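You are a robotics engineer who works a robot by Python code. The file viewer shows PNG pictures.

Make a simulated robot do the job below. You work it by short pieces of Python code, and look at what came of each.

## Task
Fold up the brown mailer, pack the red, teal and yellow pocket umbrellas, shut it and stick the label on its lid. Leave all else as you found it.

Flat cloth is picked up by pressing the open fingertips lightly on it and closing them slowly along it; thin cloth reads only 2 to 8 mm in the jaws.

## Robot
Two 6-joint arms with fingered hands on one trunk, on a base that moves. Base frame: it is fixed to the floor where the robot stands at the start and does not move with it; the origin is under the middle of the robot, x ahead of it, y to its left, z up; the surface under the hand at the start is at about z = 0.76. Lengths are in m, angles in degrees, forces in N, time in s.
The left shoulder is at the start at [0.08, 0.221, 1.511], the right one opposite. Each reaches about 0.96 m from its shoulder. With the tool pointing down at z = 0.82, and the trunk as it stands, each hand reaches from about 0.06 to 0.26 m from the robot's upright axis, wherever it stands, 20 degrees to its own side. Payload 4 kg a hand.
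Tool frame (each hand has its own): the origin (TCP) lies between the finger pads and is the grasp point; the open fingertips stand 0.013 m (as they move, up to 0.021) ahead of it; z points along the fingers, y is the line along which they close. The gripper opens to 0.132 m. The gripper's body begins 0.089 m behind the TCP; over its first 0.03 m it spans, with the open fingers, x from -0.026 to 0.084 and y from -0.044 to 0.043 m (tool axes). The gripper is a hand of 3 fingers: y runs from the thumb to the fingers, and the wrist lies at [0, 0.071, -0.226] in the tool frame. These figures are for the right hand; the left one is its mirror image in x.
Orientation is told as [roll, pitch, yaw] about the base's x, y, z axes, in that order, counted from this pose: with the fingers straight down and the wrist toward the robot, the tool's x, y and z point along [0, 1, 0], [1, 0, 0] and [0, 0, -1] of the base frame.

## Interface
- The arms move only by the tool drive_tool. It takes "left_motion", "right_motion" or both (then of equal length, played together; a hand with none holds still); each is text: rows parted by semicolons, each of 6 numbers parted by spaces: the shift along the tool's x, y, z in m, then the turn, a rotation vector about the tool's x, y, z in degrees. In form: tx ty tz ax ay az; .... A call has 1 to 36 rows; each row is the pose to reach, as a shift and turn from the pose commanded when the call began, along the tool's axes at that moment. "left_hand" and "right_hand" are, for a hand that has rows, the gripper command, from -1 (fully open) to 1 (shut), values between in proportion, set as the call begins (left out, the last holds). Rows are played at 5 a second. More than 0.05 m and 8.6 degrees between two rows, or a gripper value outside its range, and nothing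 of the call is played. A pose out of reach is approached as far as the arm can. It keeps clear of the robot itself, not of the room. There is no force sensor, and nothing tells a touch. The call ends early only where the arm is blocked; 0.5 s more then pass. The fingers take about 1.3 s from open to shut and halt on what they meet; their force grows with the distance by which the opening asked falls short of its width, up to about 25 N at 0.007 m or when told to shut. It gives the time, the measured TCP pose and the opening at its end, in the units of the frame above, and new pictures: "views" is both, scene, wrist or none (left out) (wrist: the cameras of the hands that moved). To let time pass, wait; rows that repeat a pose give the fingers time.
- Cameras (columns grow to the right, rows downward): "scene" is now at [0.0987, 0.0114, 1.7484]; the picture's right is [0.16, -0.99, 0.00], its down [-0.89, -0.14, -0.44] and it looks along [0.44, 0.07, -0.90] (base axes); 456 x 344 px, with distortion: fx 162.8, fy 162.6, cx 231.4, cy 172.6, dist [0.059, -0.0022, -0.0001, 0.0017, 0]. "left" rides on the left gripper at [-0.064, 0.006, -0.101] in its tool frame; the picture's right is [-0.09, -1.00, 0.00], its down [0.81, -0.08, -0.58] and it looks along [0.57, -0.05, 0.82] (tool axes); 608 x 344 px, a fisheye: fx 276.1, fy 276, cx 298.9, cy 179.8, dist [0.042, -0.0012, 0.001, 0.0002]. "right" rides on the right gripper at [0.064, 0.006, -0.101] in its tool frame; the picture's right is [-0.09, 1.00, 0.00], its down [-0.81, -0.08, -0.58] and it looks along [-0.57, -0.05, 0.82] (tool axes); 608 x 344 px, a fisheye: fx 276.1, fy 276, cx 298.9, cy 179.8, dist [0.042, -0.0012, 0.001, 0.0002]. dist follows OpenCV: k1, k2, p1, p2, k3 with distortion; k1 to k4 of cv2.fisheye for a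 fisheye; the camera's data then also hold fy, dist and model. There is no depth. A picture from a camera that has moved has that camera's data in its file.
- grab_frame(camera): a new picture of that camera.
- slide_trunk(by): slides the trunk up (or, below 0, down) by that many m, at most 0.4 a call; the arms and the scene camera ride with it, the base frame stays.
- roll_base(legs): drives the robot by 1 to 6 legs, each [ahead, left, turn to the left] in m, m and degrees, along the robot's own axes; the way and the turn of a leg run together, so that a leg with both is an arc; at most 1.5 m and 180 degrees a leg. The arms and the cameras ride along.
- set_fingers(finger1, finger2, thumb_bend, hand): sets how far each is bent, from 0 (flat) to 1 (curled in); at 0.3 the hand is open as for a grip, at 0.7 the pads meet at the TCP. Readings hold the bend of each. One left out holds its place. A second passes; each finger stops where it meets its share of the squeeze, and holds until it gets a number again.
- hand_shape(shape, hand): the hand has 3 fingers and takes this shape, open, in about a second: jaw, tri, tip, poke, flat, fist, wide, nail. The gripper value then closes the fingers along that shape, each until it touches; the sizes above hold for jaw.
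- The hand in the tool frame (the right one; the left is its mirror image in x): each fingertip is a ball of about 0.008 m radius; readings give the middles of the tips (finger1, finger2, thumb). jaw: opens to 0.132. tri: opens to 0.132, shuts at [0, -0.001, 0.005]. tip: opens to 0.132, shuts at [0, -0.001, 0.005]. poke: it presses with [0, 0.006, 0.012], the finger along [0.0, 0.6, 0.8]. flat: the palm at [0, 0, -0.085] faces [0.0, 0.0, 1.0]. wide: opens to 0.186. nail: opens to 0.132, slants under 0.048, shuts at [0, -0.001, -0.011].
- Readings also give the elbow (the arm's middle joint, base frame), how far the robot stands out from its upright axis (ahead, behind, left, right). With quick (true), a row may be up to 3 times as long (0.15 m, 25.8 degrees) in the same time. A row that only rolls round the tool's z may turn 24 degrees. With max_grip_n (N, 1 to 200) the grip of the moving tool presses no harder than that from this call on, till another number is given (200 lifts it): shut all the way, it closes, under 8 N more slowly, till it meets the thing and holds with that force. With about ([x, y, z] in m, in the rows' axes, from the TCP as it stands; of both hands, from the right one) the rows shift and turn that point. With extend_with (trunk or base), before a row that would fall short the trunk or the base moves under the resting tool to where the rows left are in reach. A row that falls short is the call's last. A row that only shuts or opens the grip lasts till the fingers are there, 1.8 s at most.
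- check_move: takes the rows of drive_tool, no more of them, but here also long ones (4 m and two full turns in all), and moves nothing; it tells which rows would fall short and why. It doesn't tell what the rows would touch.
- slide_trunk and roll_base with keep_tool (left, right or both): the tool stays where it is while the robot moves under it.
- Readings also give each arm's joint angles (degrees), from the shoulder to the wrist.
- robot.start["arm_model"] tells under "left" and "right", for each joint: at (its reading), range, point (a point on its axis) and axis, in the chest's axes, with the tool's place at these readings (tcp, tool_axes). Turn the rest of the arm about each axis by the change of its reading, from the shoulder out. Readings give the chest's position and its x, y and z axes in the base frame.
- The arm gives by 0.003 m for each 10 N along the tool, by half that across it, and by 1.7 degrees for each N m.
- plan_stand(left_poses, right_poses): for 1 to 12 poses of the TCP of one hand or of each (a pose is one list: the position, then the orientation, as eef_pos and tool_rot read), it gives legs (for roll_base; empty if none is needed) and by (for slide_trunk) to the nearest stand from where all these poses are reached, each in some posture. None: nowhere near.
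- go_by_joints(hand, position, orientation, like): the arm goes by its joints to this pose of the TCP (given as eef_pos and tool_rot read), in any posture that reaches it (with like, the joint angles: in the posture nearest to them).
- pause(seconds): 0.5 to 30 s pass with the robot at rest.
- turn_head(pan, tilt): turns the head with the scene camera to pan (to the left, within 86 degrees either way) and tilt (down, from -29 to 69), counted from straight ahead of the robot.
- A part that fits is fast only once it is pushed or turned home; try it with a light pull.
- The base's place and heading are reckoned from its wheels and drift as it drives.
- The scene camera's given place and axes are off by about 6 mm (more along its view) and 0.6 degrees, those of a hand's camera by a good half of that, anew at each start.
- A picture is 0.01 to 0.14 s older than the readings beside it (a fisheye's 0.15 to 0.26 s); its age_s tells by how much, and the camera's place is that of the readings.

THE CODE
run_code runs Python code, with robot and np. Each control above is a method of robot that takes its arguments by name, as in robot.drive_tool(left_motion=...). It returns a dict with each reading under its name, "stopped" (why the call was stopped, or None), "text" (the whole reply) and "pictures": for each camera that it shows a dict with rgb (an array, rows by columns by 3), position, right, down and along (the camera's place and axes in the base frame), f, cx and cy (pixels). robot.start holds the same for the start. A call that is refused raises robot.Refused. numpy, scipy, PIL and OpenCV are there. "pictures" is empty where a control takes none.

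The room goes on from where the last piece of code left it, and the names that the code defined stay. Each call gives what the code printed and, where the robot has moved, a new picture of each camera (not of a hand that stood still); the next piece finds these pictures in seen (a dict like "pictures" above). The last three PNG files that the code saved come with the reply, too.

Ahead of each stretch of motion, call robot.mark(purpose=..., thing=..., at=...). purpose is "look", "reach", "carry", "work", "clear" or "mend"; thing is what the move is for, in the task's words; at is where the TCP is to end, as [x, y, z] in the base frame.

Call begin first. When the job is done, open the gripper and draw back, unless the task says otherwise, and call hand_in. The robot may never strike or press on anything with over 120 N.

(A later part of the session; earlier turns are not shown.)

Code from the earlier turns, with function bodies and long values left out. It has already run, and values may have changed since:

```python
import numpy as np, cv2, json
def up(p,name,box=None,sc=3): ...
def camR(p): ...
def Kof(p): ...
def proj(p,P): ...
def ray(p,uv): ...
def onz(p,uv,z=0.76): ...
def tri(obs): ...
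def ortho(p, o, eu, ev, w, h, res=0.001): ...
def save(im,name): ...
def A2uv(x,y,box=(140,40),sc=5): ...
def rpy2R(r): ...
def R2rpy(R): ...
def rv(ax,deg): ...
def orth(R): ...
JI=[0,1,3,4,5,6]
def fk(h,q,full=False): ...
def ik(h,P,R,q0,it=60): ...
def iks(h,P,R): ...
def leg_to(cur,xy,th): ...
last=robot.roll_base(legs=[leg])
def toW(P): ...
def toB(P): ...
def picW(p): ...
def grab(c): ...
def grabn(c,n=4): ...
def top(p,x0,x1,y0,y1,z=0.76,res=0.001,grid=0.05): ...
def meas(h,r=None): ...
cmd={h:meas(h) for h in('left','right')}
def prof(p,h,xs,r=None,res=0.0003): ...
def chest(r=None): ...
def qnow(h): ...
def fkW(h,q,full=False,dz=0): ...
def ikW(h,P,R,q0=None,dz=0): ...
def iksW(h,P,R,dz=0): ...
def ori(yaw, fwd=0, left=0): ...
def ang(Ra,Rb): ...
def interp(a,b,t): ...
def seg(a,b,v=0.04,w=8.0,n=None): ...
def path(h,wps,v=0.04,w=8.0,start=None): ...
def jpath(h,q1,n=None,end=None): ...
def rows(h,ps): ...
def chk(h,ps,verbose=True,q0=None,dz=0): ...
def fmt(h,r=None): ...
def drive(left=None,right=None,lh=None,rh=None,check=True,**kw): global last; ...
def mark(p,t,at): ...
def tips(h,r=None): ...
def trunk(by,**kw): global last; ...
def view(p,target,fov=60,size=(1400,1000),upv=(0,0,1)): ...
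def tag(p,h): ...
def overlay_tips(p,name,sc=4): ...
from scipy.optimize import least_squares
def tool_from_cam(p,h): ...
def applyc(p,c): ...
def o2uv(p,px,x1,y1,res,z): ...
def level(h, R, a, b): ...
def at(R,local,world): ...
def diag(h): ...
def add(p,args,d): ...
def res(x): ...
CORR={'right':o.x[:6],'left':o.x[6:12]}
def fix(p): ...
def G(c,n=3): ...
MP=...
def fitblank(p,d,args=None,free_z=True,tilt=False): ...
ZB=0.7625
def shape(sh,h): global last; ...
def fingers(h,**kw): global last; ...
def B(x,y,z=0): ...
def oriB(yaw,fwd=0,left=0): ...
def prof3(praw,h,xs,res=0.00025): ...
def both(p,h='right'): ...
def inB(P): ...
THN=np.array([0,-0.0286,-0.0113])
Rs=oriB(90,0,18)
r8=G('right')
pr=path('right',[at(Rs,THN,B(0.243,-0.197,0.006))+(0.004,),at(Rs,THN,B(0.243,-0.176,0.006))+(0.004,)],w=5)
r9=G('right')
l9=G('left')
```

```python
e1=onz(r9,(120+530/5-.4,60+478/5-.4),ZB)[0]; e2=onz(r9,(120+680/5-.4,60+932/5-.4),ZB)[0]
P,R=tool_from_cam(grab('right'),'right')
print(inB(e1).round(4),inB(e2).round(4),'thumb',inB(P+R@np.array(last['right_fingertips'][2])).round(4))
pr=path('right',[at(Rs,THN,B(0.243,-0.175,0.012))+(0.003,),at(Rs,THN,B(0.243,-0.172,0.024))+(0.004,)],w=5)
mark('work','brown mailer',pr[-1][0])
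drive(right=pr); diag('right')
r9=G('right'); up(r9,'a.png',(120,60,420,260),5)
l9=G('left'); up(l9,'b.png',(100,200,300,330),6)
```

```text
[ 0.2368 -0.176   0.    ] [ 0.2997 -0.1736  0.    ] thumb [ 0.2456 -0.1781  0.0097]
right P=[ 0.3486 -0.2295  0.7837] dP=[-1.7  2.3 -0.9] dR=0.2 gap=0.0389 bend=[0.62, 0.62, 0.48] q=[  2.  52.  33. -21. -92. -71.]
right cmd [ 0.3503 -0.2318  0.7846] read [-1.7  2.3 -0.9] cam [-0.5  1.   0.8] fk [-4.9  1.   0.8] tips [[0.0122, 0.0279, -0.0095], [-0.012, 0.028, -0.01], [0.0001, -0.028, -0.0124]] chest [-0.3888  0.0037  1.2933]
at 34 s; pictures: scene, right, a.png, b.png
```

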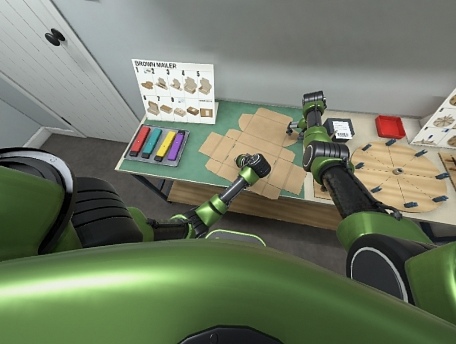

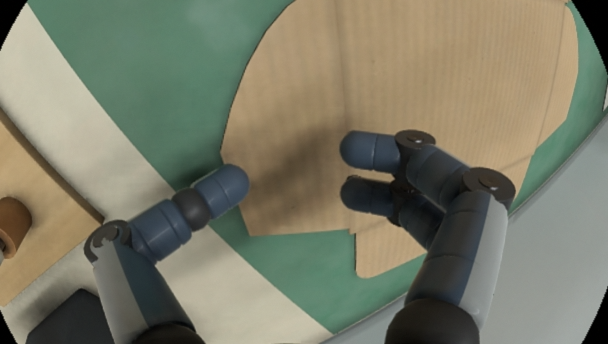

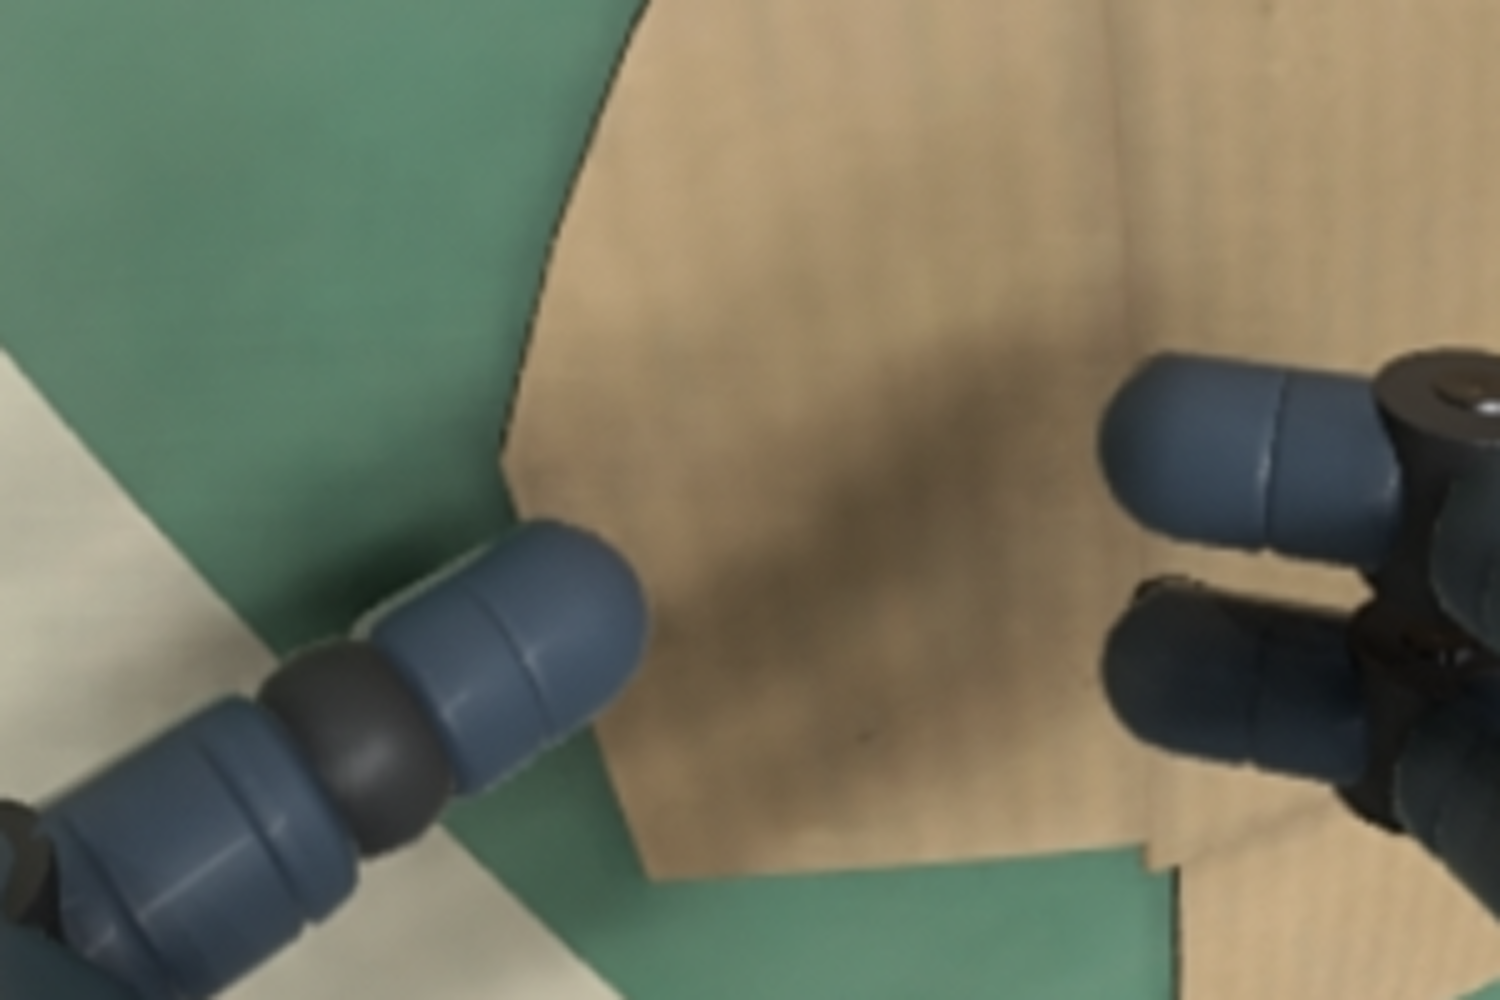

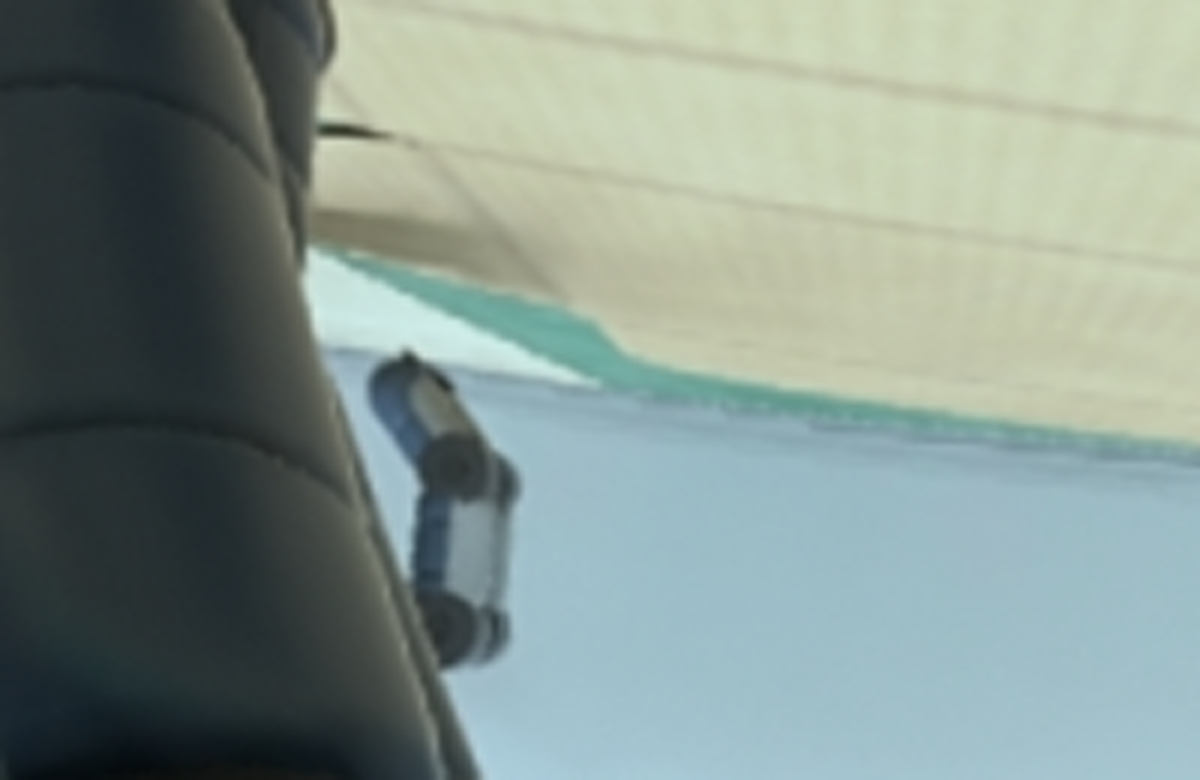

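```python
def cr(x,y,x0=120,y0=60,sc=5): return (x0+(x+.5)/sc-.5,y0+(y+.5)/sc-.5)
for z in(0.7625,0.766,0.770,0.774,0.778):
    e1=onz(r9,cr(500,458),z)[0]; e2=onz(r9,cr(650,881),z)[0]; e3=onz(r9,cr(1143,846),z)[0];e4=onz(r9,cr(1178,868),z)[0]
    print(z,inB(e1).round(4),inB(e2).round(4),inB(e3).round(4),inB(e4).round(4),np.linalg.norm(e1-e2).round(4))
e1=onz(r8,cr(660,440),ZB)[0]; e2=onz(r8,cr(770,908),ZB)[0]; print('before',inB(e1).round(4),inB(e2).round(4),np.linalg.norm(e1-e2))
up(r9,'a.png',None,3); up(l9,'b.png',None,3); sc=G('scene'); up(sc,'c.png',(230,90,340,200),10)
```

```text
0.7625 [ 0.2377 -0.1729  0.    ] [ 0.3004 -0.1697  0.    ] [ 0.3217 -0.1001  0.    ] [ 0.329 -0.094  0.   ] 0.0628
0.766 [ 0.236  -0.1727  0.0035] [ 0.2971 -0.1696  0.0035] [ 0.3177 -0.1019  0.0035] [ 0.3249 -0.0959  0.0035] 0.0611
0.77 [ 0.2341 -0.1725  0.0075] [ 0.2932 -0.1695  0.0075] [ 0.3132 -0.1039  0.0075] [ 0.3201 -0.0982  0.0075] 0.0592
0.774 [ 0.2322 -0.1723  0.0115] [ 0.2893 -0.1693  0.0115] [ 0.3087 -0.106   0.0115] [ 0.3154 -0.1004  0.0115] 0.0572
0.778 [ 0.2303 -0.172   0.0155] [ 0.2855 -0.1692  0.0155] [ 0.3042 -0.108   0.0155] [ 0.3106 -0.1026  0.0155] 0.0553
before [ 0.2349 -0.1848  0.    ] [ 0.2989 -0.1838  0.    ] 0.06407110239364516
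at 34 s; pictures: a.png, b.png, c.png
```

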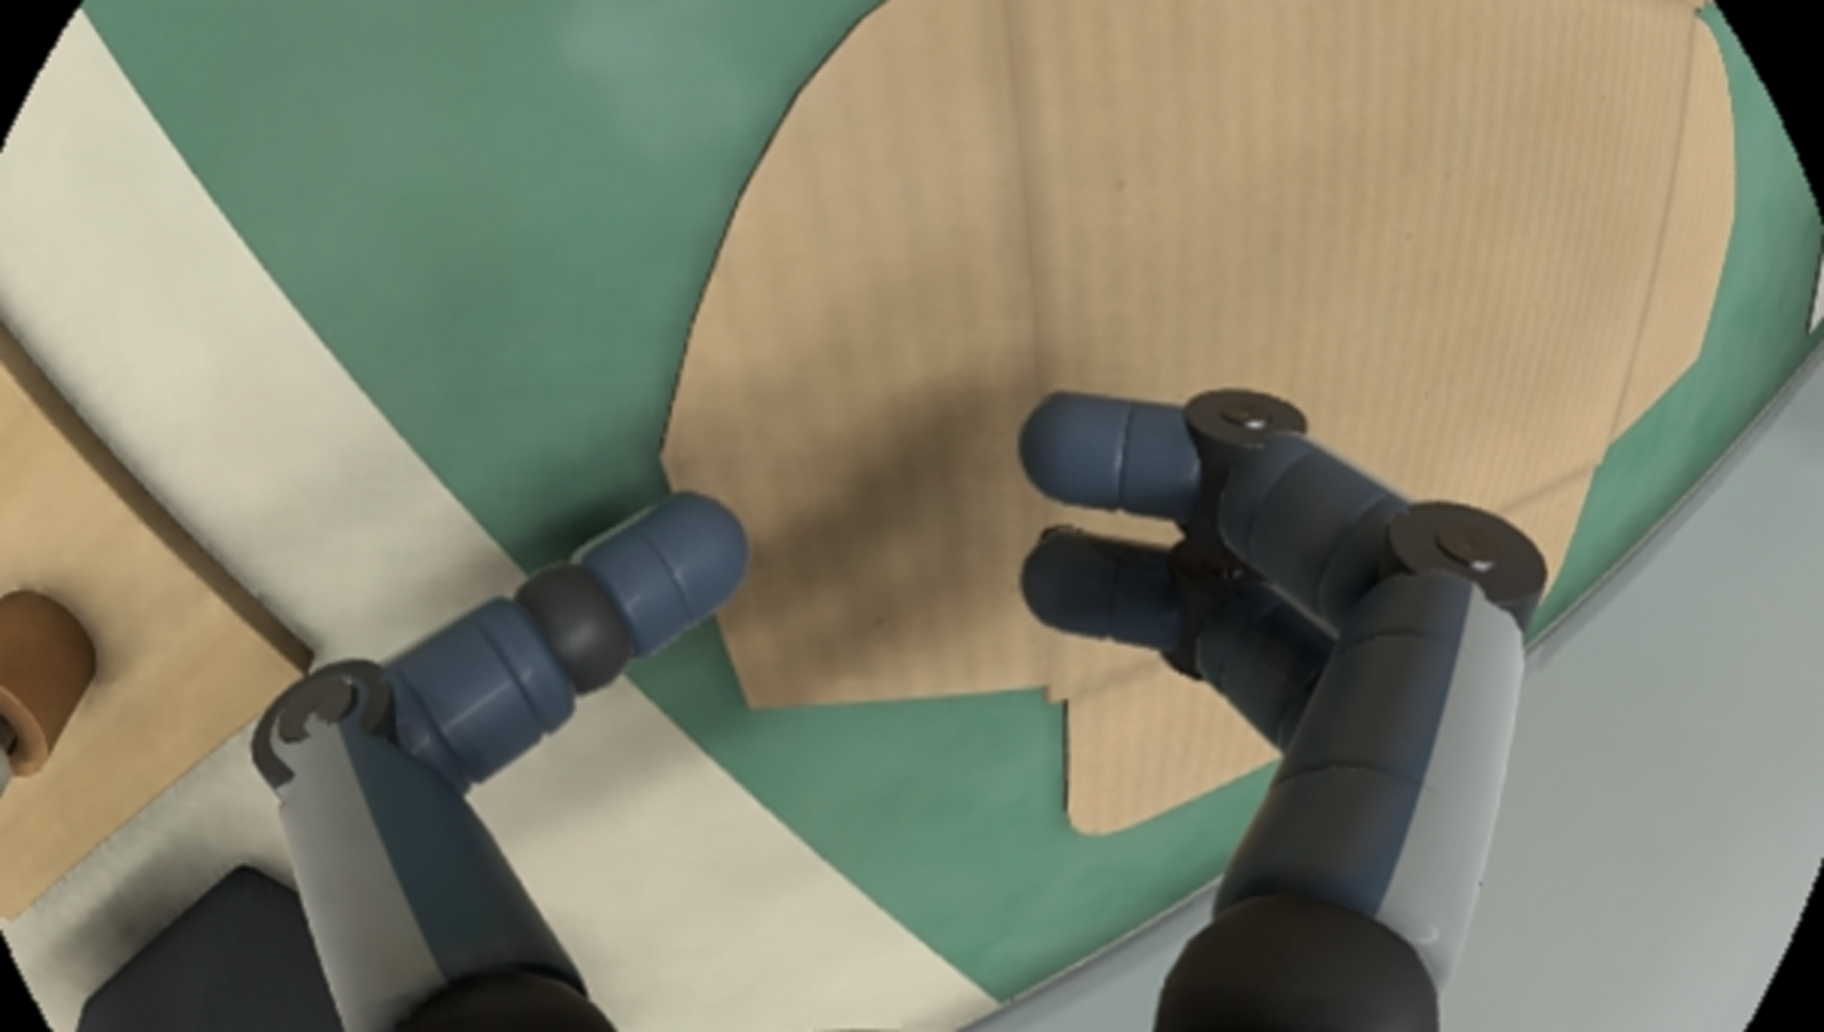

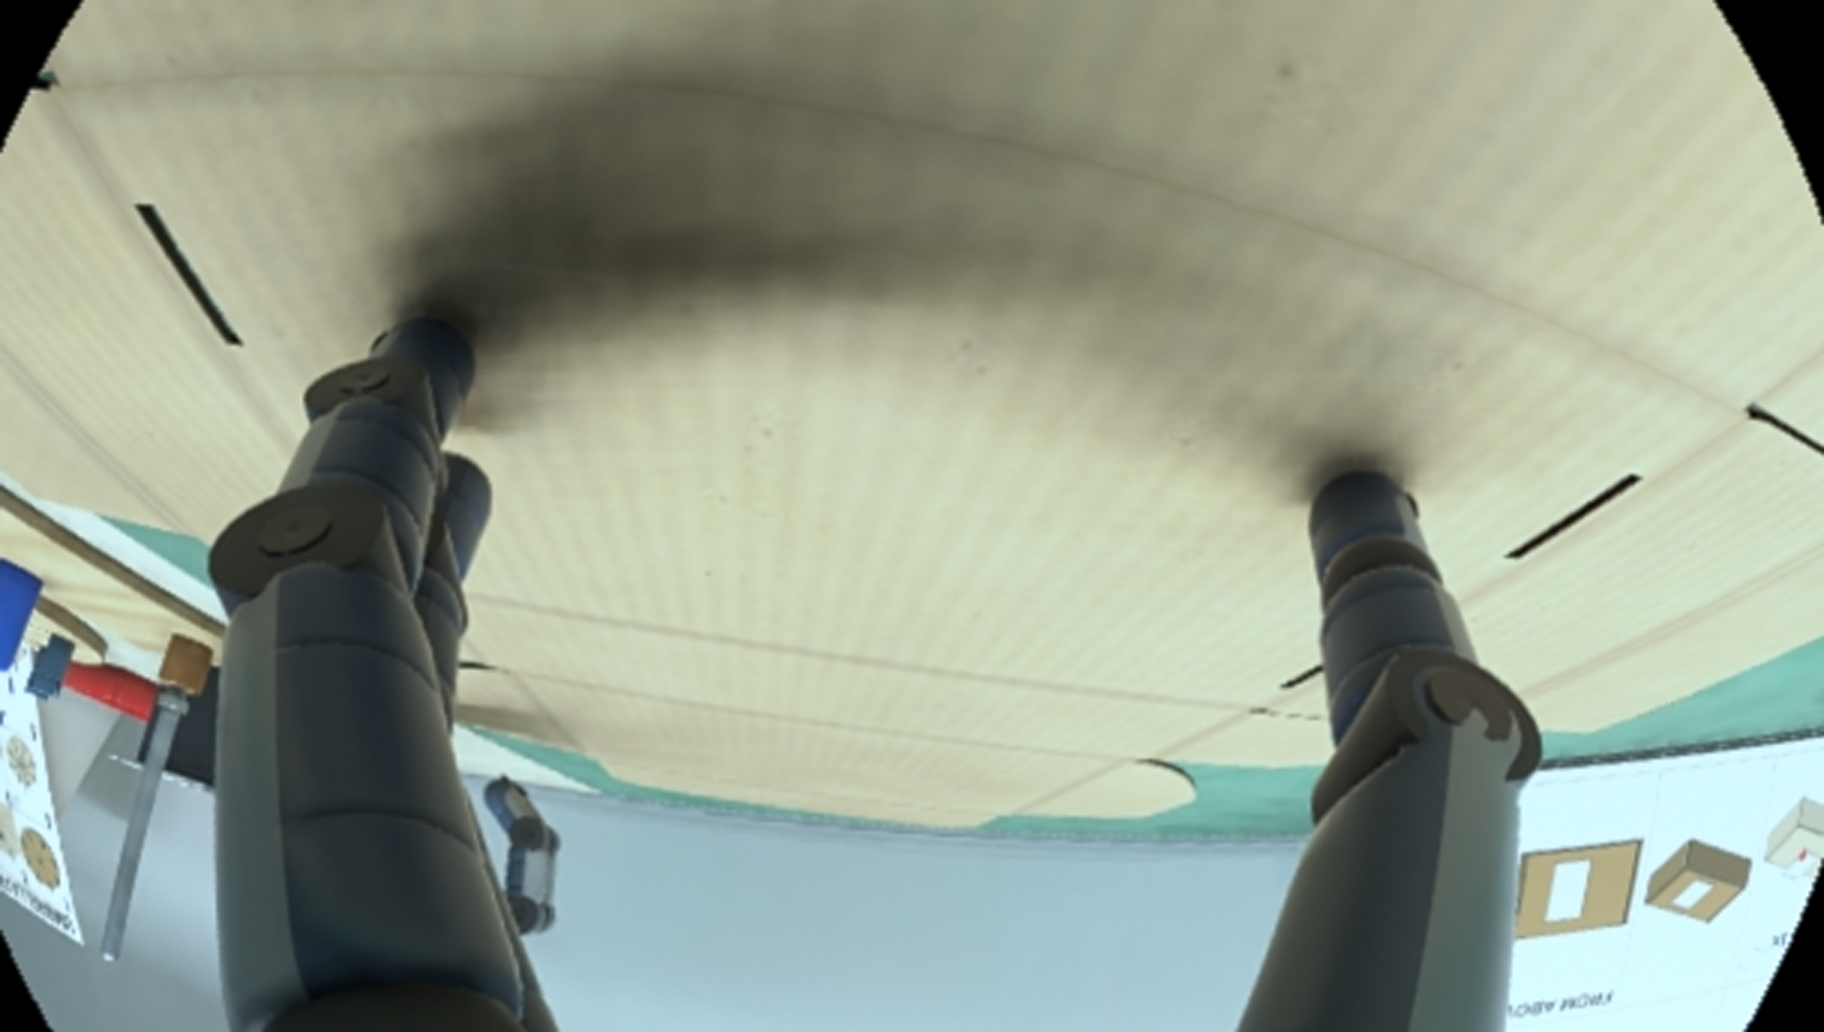

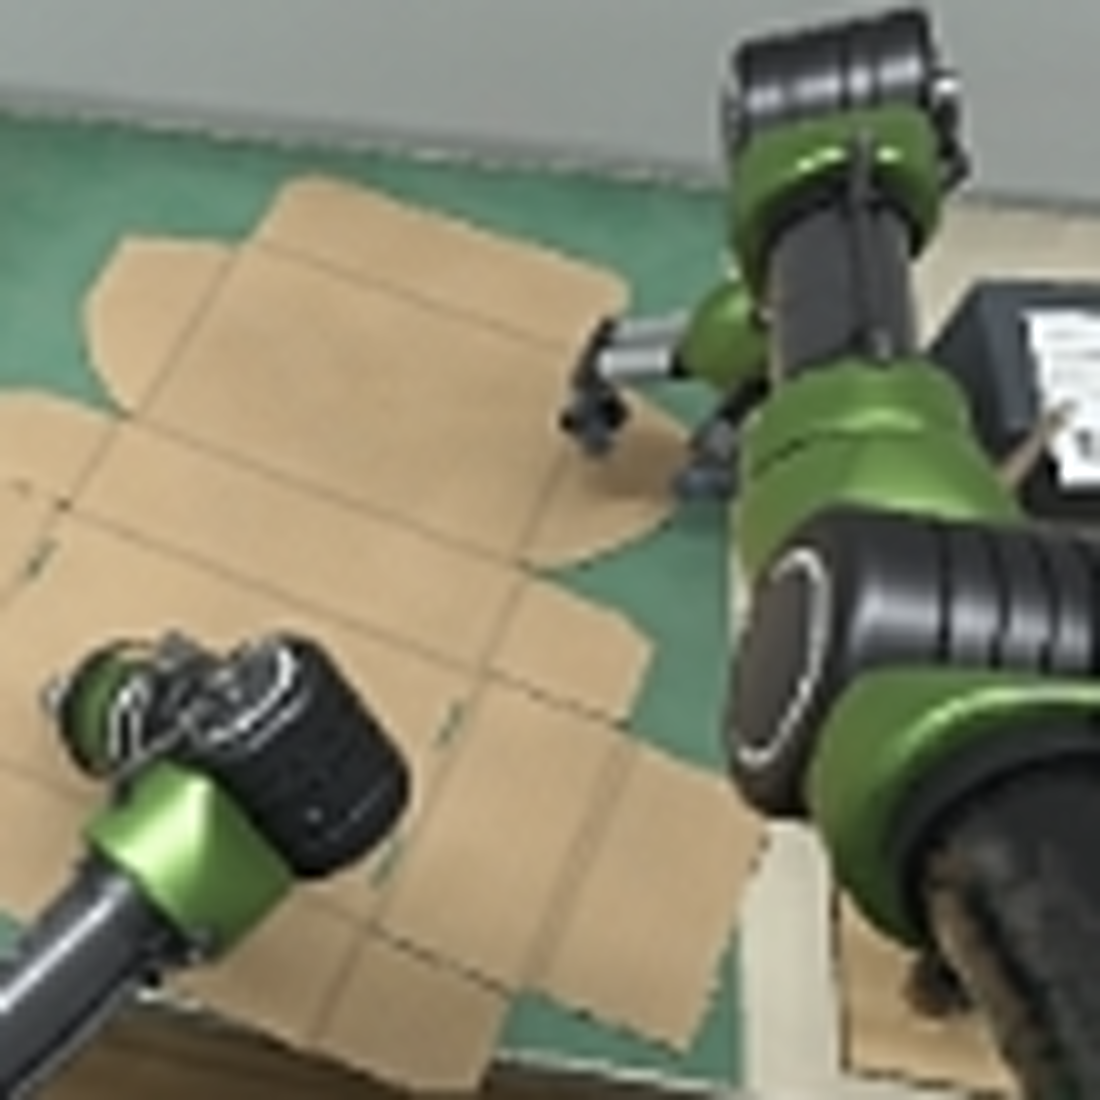

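```python
save(top(l9,0.0,0.35,-0.26,0.26,z=ZB,res=0.0005),'a.png')
def show(h,P,R,dz,lab=''):
    o=iksW(h,P,R,dz); o=[q for q in o if q[5]<20]
    print(lab,h,[q[JI].round().astype(int).tolist() for q in o],[fkW(h,q,True,dz)[2][[2,4]].round(2).tolist() for q in o[:1]])
FN=np.array([0,0.028,-0.0097])
for dz in(0.12,0.17):
    print('dz',dz)
    show('right',*at(ori(175,18),FN,[-0.011,-0.085,0.748]),dz,'hook')
    show('right',*at(ori(162,10),FN,B(-0.06,-0.03,0.05)),dz,'over')
    show('right',B(-0.086,0,0.06),ori(162,0),dz,'pinch')
    show('right',[-0.045,0.02,0.80],ori(180,0),dz,'pulled')
    show('right',[-0.045,0.02,0.80],ori(180,-15),dz,'pulled tilt')
    show('right',[0.03,0.02,0.775],ori(150,10),dz,'hold2')
    show('left',B(0.045,0.04,0.012),oriB(-120,5),dz,'hold1')
    show('left',[0.18,0.17,0.79],ori(-110,0,-45),dz,'under')
    show('left',[0.12,0.15,0.90],ori(-180,10,-50),dz,'up')
```

```text
dz 0.12
hook right [[-35, -20, 98, -54, -41, -108]] [[[-0.38, -0.27, 1.05], [-0.12, -0.08, 0.94]]]
over right [[-31, 2, 90, -40, -61, -119]] [[[-0.26, -0.19, 1.04], [0.03, -0.01, 1.02]]]
pinch right [[-37, 6, 91, -33, -74, -122]] [[[-0.25, -0.17, 1.04], [0.02, 0.04, 1.05]]]
pulled right [[-50, -12, 106, -32, -70, -125]] [[[-0.33, -0.25, 1.04], [-0.12, 0.02, 1.03]]]
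pulled tilt right [[-42, -5, 101, -17, -78, -136]] [[[-0.31, -0.21, 1.04], [-0.05, 0.02, 1.04]]]
hold2 right [[-48, -2, 90, -48, -77, -93]] [[[-0.29, -0.2, 1.04], [-0.07, 0.06, 0.99]]]
hold1 left [[-29, 28, 51, -42, -64, -96]] [[[-0.13, 0.13, 1.1], [0.16, -0.03, 1.0]]]
under left [[6, 16, 70, 8, -74, -113]] [[[-0.18, 0.24, 1.06], [0.16, 0.28, 1.0]]]
up left [[15, -6, 101, 59, -57, 168]] [[[-0.32, 0.22, 1.04], [0.02, 0.32, 1.03]]]
dz 0.17
hook right [[-35, -17, 87, -63, -37, -97]] [[[-0.37, -0.26, 1.09], [-0.12, -0.08, 0.94]]]
over right [[-31, 3, 81, -43, -54, -113]] [[[-0.26, -0.19, 1.09], [0.03, -0.01, 1.02]]]
pinch right [[-37, 6, 82, -35, -67, -117]] [[[-0.25, -0.17, 1.09], [0.02, 0.04, 1.05]]]
pulled right [[-50, -11, 97, -34, -63, -120]] [[[-0.33, -0.24, 1.09], [-0.12, 0.02, 1.03]]]
pulled tilt right [[-42, -5, 93, -18, -70, -134]] [[[-0.3, -0.21, 1.09], [-0.05, 0.02, 1.04]]]
hold2 right [[-48, -1, 80, -50, -71, -86]] [[[-0.29, -0.19, 1.09], [-0.07, 0.06, 0.99]]]
hold1 left [[-29, 34, 31, -48, -54, -85]] [[[-0.1, 0.11, 1.17], [0.16, -0.03, 1.0]]]
under left [[6, 18, 57, 9, -64, -115]] [[[-0.16, 0.24, 1.12], [0.16, 0.28, 1.0]]]
up left [[15, -5, 92, 64, -53, 160]] [[[-0.31, 0.23, 1.09], [0.02, 0.32, 1.03]]]
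at 34 s; pictures: a.png
```

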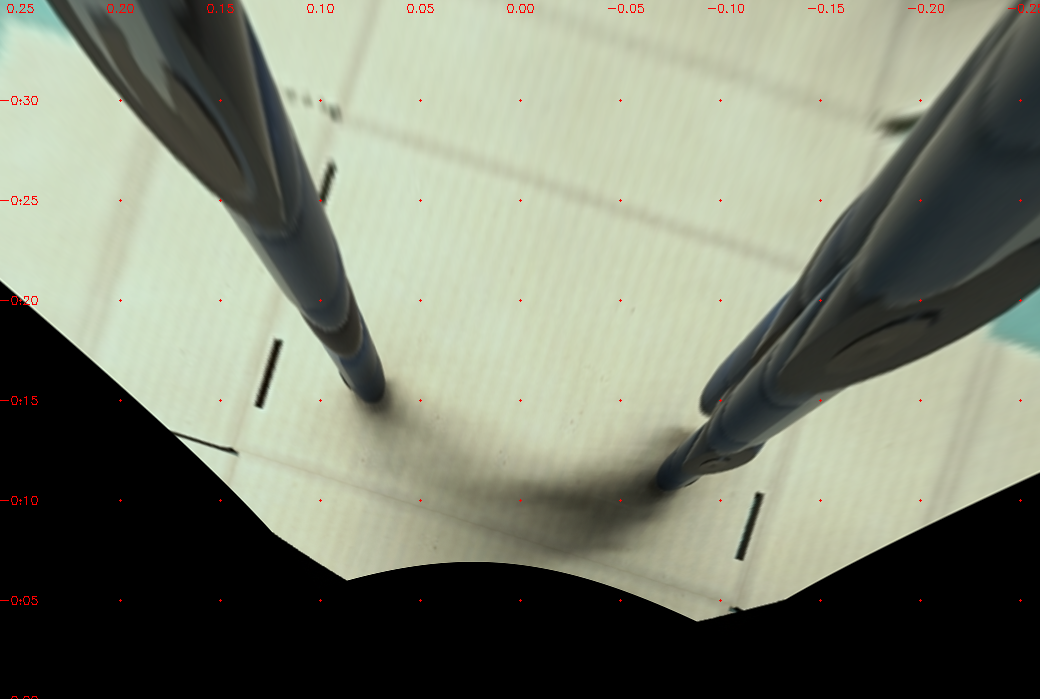

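```python
x=fitblank(l9,dict(sFLr=(278,340),sFLf=(259,407),sFRr=(760,494),sFRf=(739,559),sBLr=(332,163),slitFL=(237,451),slitFR=(730,608),dR0=(882,127)),(.35,.26,.0005,ZB),tilt=True)
BL=dict(c=np.array([x[0],x[1],0]),th=x[2])
# ---- panel model (flat coordinates; hinge = point, axis with positive = fold up)
def mir(poly): return [(a,-b) for a,b in poly]
PAN={}
PAN['base']=(None,None,None,[(-.086,-.131),(.086,-.131),(.086,.131),(-.086,.131)])
PAN['front']=('base',(-.086,0),(0,1,0),[(-.086,-.128),(-.086,.128),(-.163,.128),(-.163,-.128)])
PAN['back']=('base',(.086,0),(0,-1,0),[(.086,-.128),(.086,.128),(.163,.128),(.163,-.128)])
PAN['lid']=('back',(.163,0),(0,-1,0),[(.163,-.1205),(.163,.1205),(.329,.1205),(.329,-.1205)])
PAN['tuck']=('lid',(.329,0),(0,-1,0),[(.329,-.117),(.329,.117),(.388,.116),(.400,.103),(.400,-.103),(.388,-.116)])
for sd,sg in(('L',1),('R',-1)):
    f=(lambda p:p) if sg>0 else mir; ax=(sg,0,0)
    ear=[(.089,.128),(.089,.207),(.1435,.207),(.158,.182),(.160,.128)]
    PAN['eB'+sd]=('back',(0,.128*sg),ax,f(ear)); PAN['eF'+sd]=('front',(0,.128*sg),ax,f([(-a,b) for a,b in ear]))
    PAN['o'+sd]=('base',(0,.131*sg),ax,f([(-.085,.131),(.085,.131),(.085,.208),(-.085,.208)]))
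    PAN['s'+sd]=('o'+sd,(0,.208*sg),ax,f([(-.0785,.208),(.0785,.208),(.0785,.2145),(-.0785,.2145)]))
    PAN['i'+sd]=('s'+sd,(0,.2145*sg),ax,f([(-.0785,.2145),(.0785,.2145),(.0785,.291),(-.0785,.291)]))
    PAN['d'+sd]=('lid',(0,.1205*sg),ax,f([(.164,.1205),(.168,.134),(.18,.152),(.205,.173),(.2355,.188),(.2974,.1875),(.321,.1205)]))
ANG={}
def Tbox(BLx=None):
    b=BLx or BL; T=np.eye(4); T[:3,:3]=b.get('R',np.eye(3))@rv([0,0,1],b['th']); T[:3,3]=[b['c'][0],b['c'][1],ZB+b['c'][2]]; return T
def Tpan(k,A=None,BLx=None):
    A=ANG if A is None else A
    par,pt,ax,_=PAN[k]
    if par is None: return Tbox(BLx)
    T=np.eye(4); R=rv(ax,A.get(k,0.)); p=np.r_[pt,0.]; T[:3,:3]=R; T[:3,3]=p-R@p
    return Tpan(par,A,BLx)@T
def ppt(k,x,y,z=0,A=None,BLx=None): return (Tpan(k,A,BLx)@[x,y,z,1])[:3]
def poly(k,A=None,BLx=None):
    T=Tpan(k,A,BLx); return np.array([(T@[a,b,0,1])[:3] for a,b in PAN[k][3]])
def overlay(p,A=None,sc=3,box=None,BLx=None,keys=None,pts=None):
    im=cv2.resize(p['rgb'],None,fx=sc,fy=sc,interpolation=cv2.INTER_CUBIC)
    for k in keys or PAN:
        Q=poly(k,A,BLx)
        for a,b in zip(Q,np.roll(Q,-1,0)):
            L=a+np.linspace(0,1,25)[:,None]*(b-a); ok=(L-p['position'])@p['along']>0.01
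            if ok.sum()<2: continue
            uv=(proj(p,L[ok])+.5)*sc-.5
            cv2.polylines(im,[np.clip(uv,-5000,5000).round().astype(np.int32)],False,(255,0,0),1,cv2.LINE_AA)
    for q in (pts if pts is not None else []):
        cv2.circle(im,tuple(((proj(p,q)+.5)*sc-.5).round().astype(int)),3,(0,255,255),-1)
    if box: im=im[box[1]*sc:box[3]*sc,box[0]*sc:box[2]*sc]
    return im
# ---- finger chains (y,z) for the finger side; mirrored for the thumb
CH={'open':[(.022,-.089),(.059,-.049),(.070,-.018),(.074,.005)],'half':[(.022,-.089),(.052,-.0435),(.0425,-.0115),(.028,.005)],
    'shut':[(.022,-.089),(.046,-.040),(.027,-.012),(.008,.005)],'nailF':[(.022,-.089),(.062,-.051),(.049,-.0205),(.028,-.0097)],
    'nailT':[(.024,-.087),(.069,-.051),(.046,-.028),(.0286,-.0113)],'wide':[(.022,-.089),(.068,-.060),(.090,-.036),(.104,-.017)]}
def chain(b):
    if isinstance(b,str): return np.array(CH[b])
    ks=[0,.3,.58,.7]; cs=np.array([CH[k] for k in('wide','open','half','shut')])
    return np.array([[np.interp(b,ks,cs[:,i,j]) for j in(0,1)] for i in range(4)])
def handballs(h,P,R,fb,tb):
    sx=1 if h=='right' else -1; out=[]
    for nm,xx,sg,b in(('f1',.012*sx,1,fb),('f2',-.012*sx,1,fb),('th',0,-1,tb)):
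        c=chain(b)
        for i in range(3):
            for t in np.linspace(0,1,5)[1:]:
                y,z=c[i]+(c[i+1]-c[i])*t; out.append((nm+('t' if i==2 else 'mp'[i==0]),[xx,sg*y,z],[.0105,.0095,.008][i]))
    for y in(-.02,0,.02):
        for z in(-.11,-.13): out.append(('palm',[0,y,z],.027))
    for xx in(.04,.066): out.append(('cam',[xx*sx,.006,-.108],.02))
    out+=[('neck',[0,.01,-.15],.036),('neck',[0,.03,-.177],.036),('wrist',[0,.071,-.226],.055)]
    return [o[0] for o in out],P+np.array([o[1] for o in out])@R.T,np.array([o[2] for o in out])
def armballs(h,P,R,fb,tb,q=None,dz=0):
    n,C,r=handballs(h,P,R,fb,tb); q,e=ikW(h,P,R,q,dz); pts=fkW(h,q,True,dz)[2]
    A=[pts[4]+(pts[3]-pts[4])*t for t in np.linspace(0.15,1,7)]+[(pts[2]+pts[3])/2,pts[2]]
    return n+['fore']*7+['elbow']*2,np.r_[C,A],np.r_[r,[.042]*7,[.06,.065]],q,e
def dpoly(C,Q):
    nrm=np.cross(Q[1]-Q[0],Q[2]-Q[1]); nrm/=np.linalg.norm(nrm); h=(C-Q[0])@nrm; ins=np.ones(len(C),bool); de=np.full(len(C),9.)
    for a,b in zip(Q,np.roll(Q,-1,0)):
        ins&=(np.cross(b-a,C-a)@nrm>=0); t=np.clip((C-a)@(b-a)/((b-a)@(b-a)),0,1); de=np.minimum(de,np.linalg.norm(C-a-t[:,None]*(b-a),axis=1))
    return np.where(ins,np.abs(h),de)
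def dbox(C,lo,hi): return np.linalg.norm(np.maximum(0,np.maximum(np.array(lo)-C,C-np.array(hi))),axis=1)
OBS={'shaft':([.272,-.376,.76],[.286,-.362,.95]),'board':([0,-.49,.76],[.335,-.332,.774]),'parts':([.02,-.47,.76],[.30,-.355,.835]),'disp':([.33,-.52,.76],[.5,-.385,.87]),
     'tray':([.06,.37,.76],[.315,.665,.815]),'table':([0,-1.5,.72],[.6,.68,.7605]),'wall':([.6,-2,0],[.7,2,2]),'shelf':([.33,-2,1.38],[.6,.7,1.5])}
CARD=np.array([[.39,.235,.76],[.355,.655,.76],[.445,.66,1.03],[.48,.24,1.03]])
def clear(h,pose,fb,tb,A=None,BLx=None,q=None,dz=0,other=None,thr=0.012,skip=()):
    n,C,r,q,e=armballs(h,pose[0],pose[1],fb,tb,q,dz); out={}
    def note(k,d):
        if k in skip: return
        d=d-r
        for nm in set(n):
            m=min(x for x,y in zip(d,n) if y==nm)
            if m<thr: out[k+':'+nm]=round(m*1000)
    for k in PAN: note(k,dpoly(C,poly(k,A,BLx)))
    for k,(lo,hi) in OBS.items(): note(k,dbox(C,lo,hi))
    note('card',dpoly(C,CARD))
    dm=None
    if other is not None:
        D=np.linalg.norm(C[:,None]-other[1][None],axis=2)-r[:,None]-other[2][None]; i,j=np.unravel_index(D.argmin(),D.shape); dm=(n[i],other[0][j],round(D.min()*1000))
    return out,dm,q,e
sc=G('scene'); save(overlay(sc,sc=8,box=(185,90,330,215)),'a.png'); save(overlay(l9),'b.png')
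print(B(-.163,-.128),B(-.163,-.06),B(-.158,-.18))
```

```text
fit [ 1.66500e-01 -7.80000e-03 -1.79167e+01  7.63600e-01 -2.20000e-03
 -7.00000e-04] rms 1.3
[-0.02798952 -0.07948507  0.7625    ] [-0.00707041 -0.01478275  0.7625    ] [-0.03922897 -0.13050149  0.7625    ]
at 34 s; pictures: a.png, b.png
```

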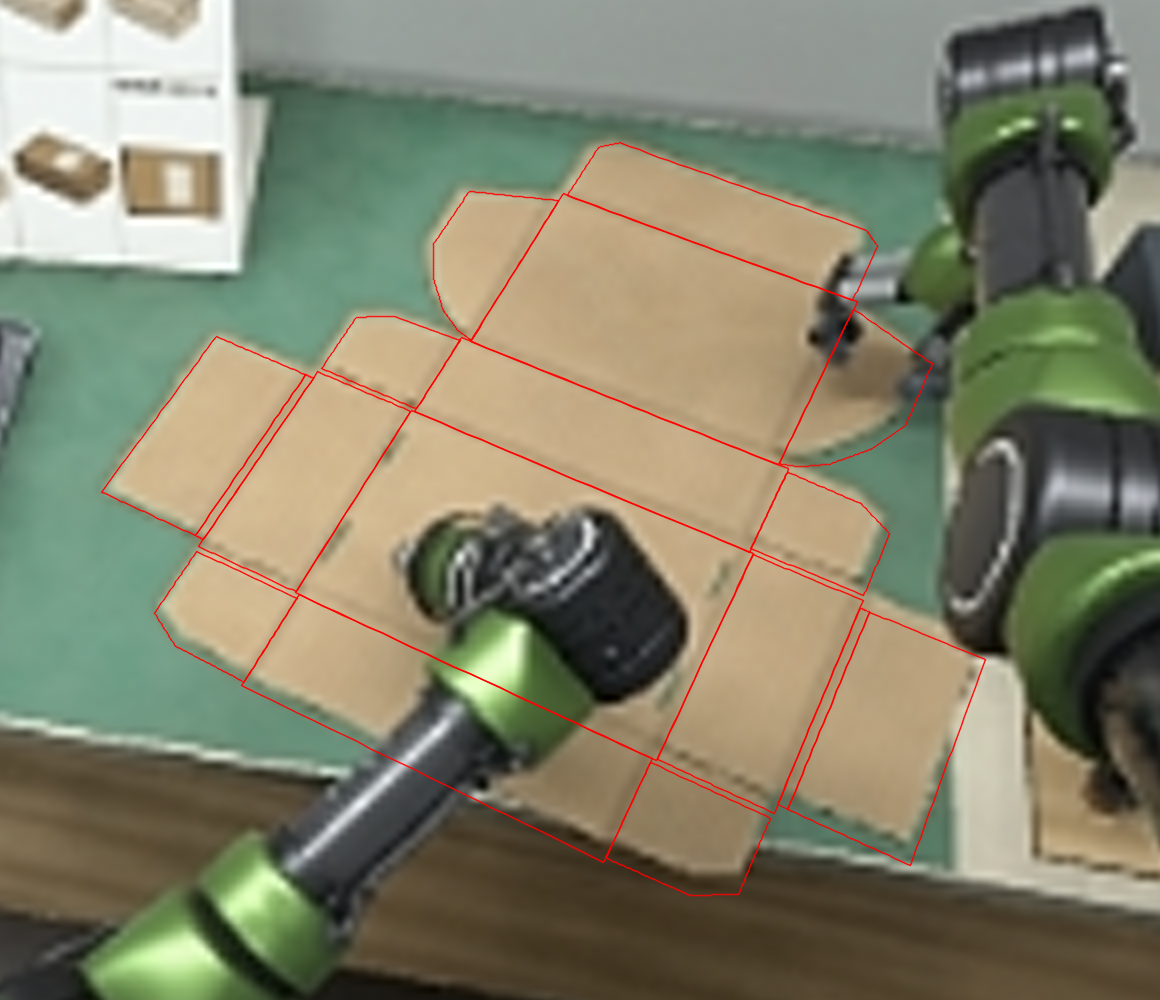

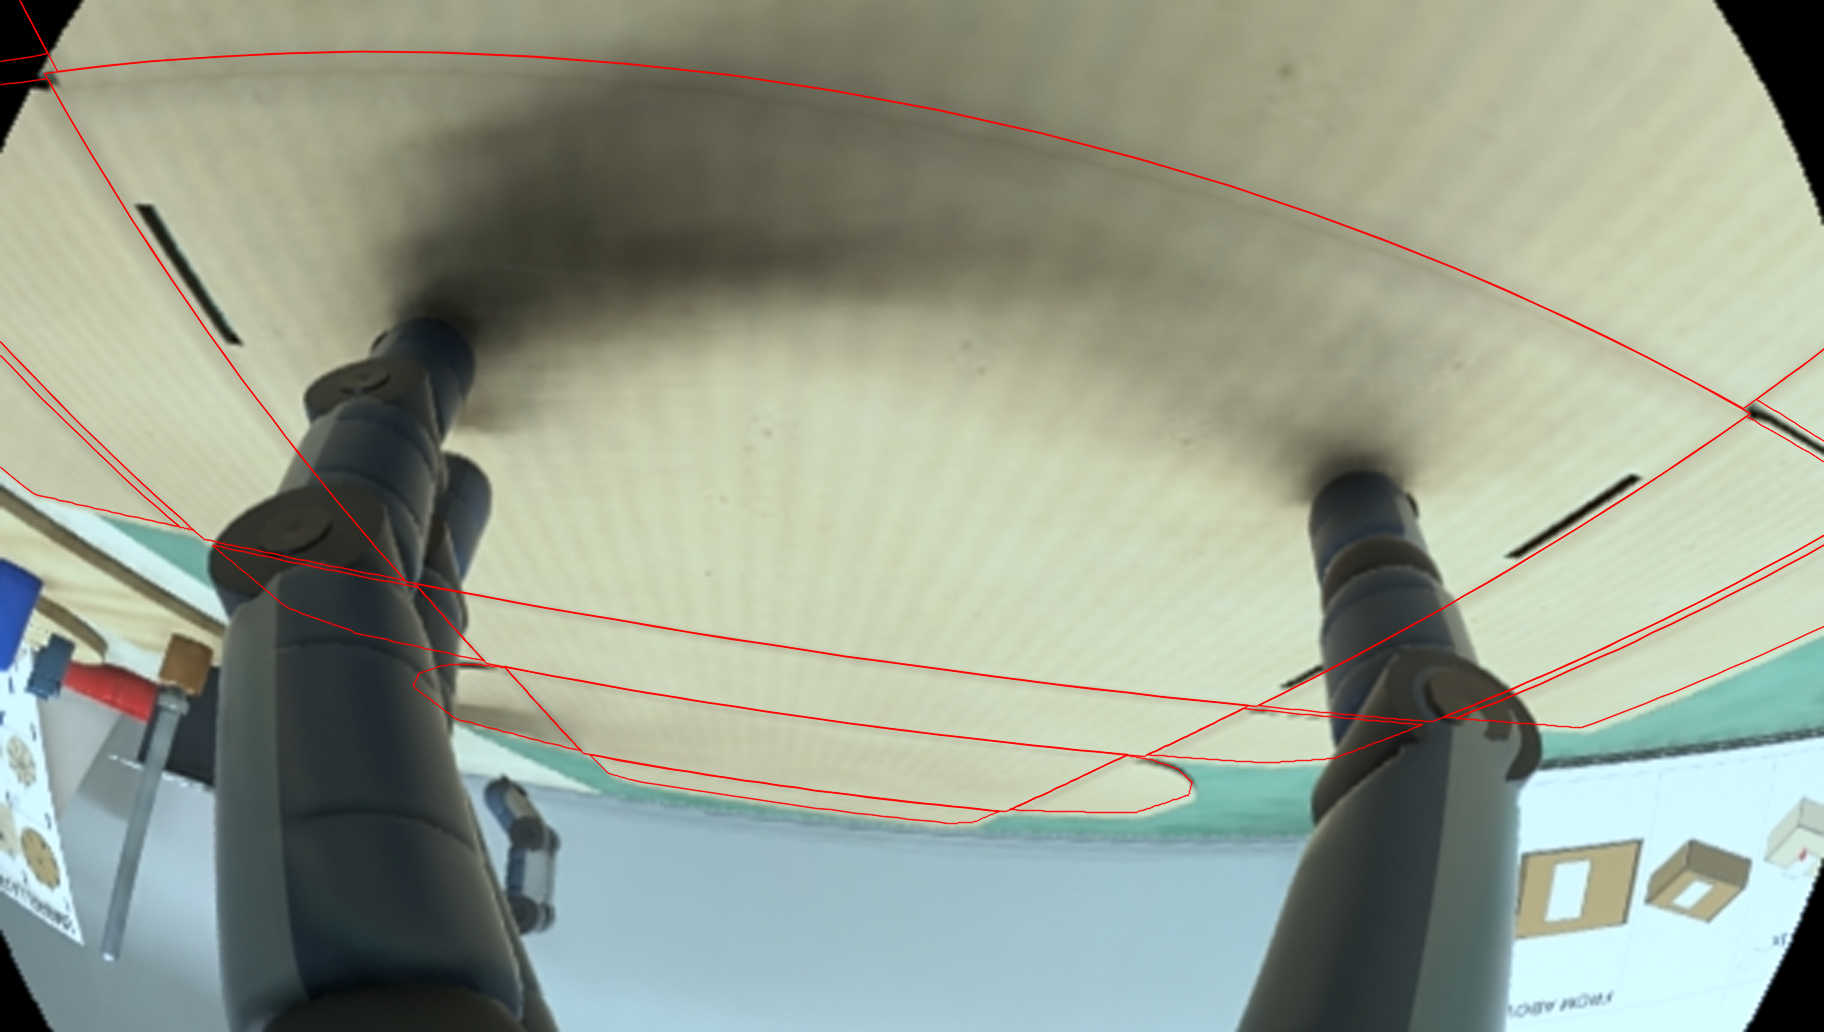

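```python
scr=grabn('scene')
d=dict(iLr=(215,337),iLf=(102,490),eFLc=(153,608),dLr=(466,191),dLf=(425,243),iRr=(975,657),iRf=(905,840),eBRc=(880,527),slitBR=(738,543),slitFR=(650,746),eFRc=(735,872))
def res(c): 
    q=applyc(scr,c); return np.concatenate([proj(q,B(*MP[k]))-cr(*v,185,90,8) for k,v in d.items()]+[c[:3]/[.012,.012,.02],c[3:]/np.radians(1.2)])
o=least_squares(res,np.zeros(6)); print(o.x.round(4),np.abs(o.fun).max()); CORR['scene']=o.x
DZ=0.12
def tipsof(h,fb,tb):
    sx=1 if h=='right' else -1; f=chain(fb)[3]; t=chain(tb)[3]
    return np.array([[.012*sx,f[0],f[1]],[-.012*sx,f[0],f[1]],[0,-t[0],t[1]-(0.001 if not isinstance(tb,str) else 0)]])
def holdpose(h,R,P,b):
    T=tipsof(h,b,b); 
    i=int(np.argmin((T[:2]@R.T)[:,2])); R=level(h,R,T[i],T[2]); return at(R,(T[i]+T[2])/2,P)
HL=holdpose('left',oriB(-150,0,-18),B(0.04,0.06,0.003),0.55)
oth=armballs('left',*HL,0.55,0.55,q=np.array([-29,28,0,51,-42,-64,-120.]),dz=DZ); print(oth[3].round(),oth[4])
def frontpose(phi,s,y,tilt,yaw=180,off=0.0098):
    A=dict(ANG,front=phi); return at(oriB(yaw,tilt),FN,ppt('front',-.086-s,y,-off,A)),A
q=np.array([-35,-20,0,98,-54,-41,-108.])
for phi,s_,y,t in[(0,.066,-.113,20),(15,.062,-.11,20),(30,.058,-.1,18),(60,.056,-.08,14),(90,.056,-.06,12),(110,.056,-.05,12),(130,.056,-.05,12)]:
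    p,A=frontpose(phi,s_,y,t); o,dm,q,e=clear('right',p,'nailF',0.1,A,q=q,dz=DZ,other=oth); print(phi,p[0].round(3),o,dm,q[JI].round(),round(e,4))
print(clear('left',HL,0.55,0.55,dict(front=130),q=oth[3],dz=DZ))
```

```text
[-0.0022  0.0061 -0.0131  0.0013  0.0027  0.0084] 1.2441753788229164
[ -17.   19.    0.   64.   -6.  -44. -143.] 1.259009331441611e-06
0 [ 0.015 -0.078  0.753] {'front:f2t': 0, 'front:f1t': 0, 'front:f1m': 5, 'front:f2m': 5, 'eFR:f1t': 2, 'eFR:f1m': 8, 'table:f2t': 1, 'table:f1t': 9} ('wrist', 'elbow', 110) [-44. -16.  95. -62. -61. -94.] 0.0
15 [ 0.02  -0.076  0.77 ] {'front:f2t': 2, 'front:f1t': 2, 'front:f1m': 6, 'front:f2m': 6, 'eFR:f1t': 3, 'eFR:f1m': 9, 'table:f2t': 2, 'table:f1t': 7} ('wrist', 'elbow', 101) [-43. -16.  98. -60. -62. -97.] 0.0
30 [ 0.03  -0.069  0.782] {'front:f2t': 2, 'front:f1t': 2, 'front:f1m': 9, 'front:f2m': 9, 'eFR:f1t': 11} ('wrist', 'fore', 89) [ -42.  -14.  100.  -56.  -63. -103.] 0.0
60 [ 0.053 -0.055  0.803] {'front:f2t': 2, 'front:f1t': 2} ('wrist', 'fore', 65) [ -38.  -10.  101.  -49.  -65. -112.] 0.0001
90 [ 0.085 -0.045  0.815] {'front:f2t': 2, 'front:f1t': 2} ('wrist', 'fore', 46) [ -35.   -5.   98.  -45.  -65. -117.] 0.0
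110 [ 0.107 -0.041  0.815] {'front:f2t': 2, 'front:f1t': 2} ('wrist', 'fore', 36) [ -34.   -2.   95.  -44.  -64. -118.] 0.0
130 [ 0.124 -0.047  0.808] {'front:f2t': 2, 'front:f1t': 2} ('wrist', 'fore', 37) [ -32.    0.   92.  -44.  -61. -119.] 0.0
({'base:thm': 8, 'base:f2t': 2, 'base:tht': -6, 'base:f1t': -5, 'base:f1m': 11, 'back:thm': 9, 'back:tht': 5, 'table:thm': 10, 'table:f2t': 4, 'table:tht': -4, 'table:f1t': -3}, None, array([ -17.20426993,   18.94032861,    0.        ,   64.00725003,
         -6.21606167,  -44.17557659, -143.29301264]), np.float64(1.259009331441611e-06))
at 34 s; pictures: none, as the robot has not moved
```

```python
mark('mend','brown mailer',[0.0,-0.08,0.80])
trunk(0.12)
HL=holdpose('left',oriB(-150,0,-18),B(0.04,0.06,0.0045),0.55)
def off(p,d): return (p[0]+np.array(d,float),p[1])
pl=path('left',[off(HL,[0,0,0.05]),off(HL,[0,0,0.012])+(0.02,),HL+(0.006,)])
hook0,_=frontpose(0,.066,-.116,20,yaw=188)
pre=off(hook0,[-0.035,0,0.055])
pr=path('right',[(np.array([0.14,-0.15,0.88]),interp(cmd['right'],pre,0.6)[1]),pre],v=0.04,w=8)
chk('left',pl); chk('right',pr)
n=max(len(pl),len(pr)); PL=pl+[pl[-1]]*(n-len(pl)); PR=pr+[pr[-1]]*(n-len(pr)); ql=qr=None
for a,b in zip(PL,PR):
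    oth=armballs('left',*a,0.4,0.4,q=ql); ql=oth[3]
    o,dm,qr,e=clear('right',b,'nailF','nailT',q=qr,other=oth); print(o,dm,end='; ')
```

```text
left P=[1.331e-01 3.000e-04 8.916e-01] dP=[0. 0. 0.] dR=0.0 gap=0.1316 bend=[0.3, 0.3, 0.26] q=[-40.   6.  99. -46. -97. -63.]
right P=[ 0.3514 -0.2314  0.9029] dP=[0. 0. 0.] dR=0.0 gap=0.0390 bend=[0.62, 0.62, 0.48] q=[  2.  51.  34. -21. -93. -71.]
chest [-0.386  0.004  1.41 ] None
left 13 rows; ik err 0.0001 min [ -37.    6.   66.  -44.  -91. -145.] max [-17.  18.  98.  -5. -45. -71.] end [ -17.   18.   66.   -6.  -45. -143.] maxstep 11.0
right 14 rows; ik err 0.0000 min [ -49.  -23.   49.  -58.  -97. -113.] max [  0.  43. 111. -24. -64. -78.] end [ -49.  -23.  110.  -58.  -64. -106.] maxstep 15.0
{} ('elbow', 'wrist', 86); {} ('elbow', 'wrist', 89); {} ('fore', 'wrist', 100); {} ('fore', 'wrist', 98); {} ('fore', 'wrist', 94); {} ('wrist', 'wrist', 74); {} ('wrist', 'wrist', 69); {} ('wrist', 'wrist', 82); {} ('wrist', 'fore', 107); {} ('wrist', 'fore', 107); {} ('wrist', 'fore', 107); {} ('wrist', 'fore', 107); {} ('wrist', 'elbow', 101); {} ('wrist', 'elbow', 103);
at 36 s; pictures: scene, right, left
```

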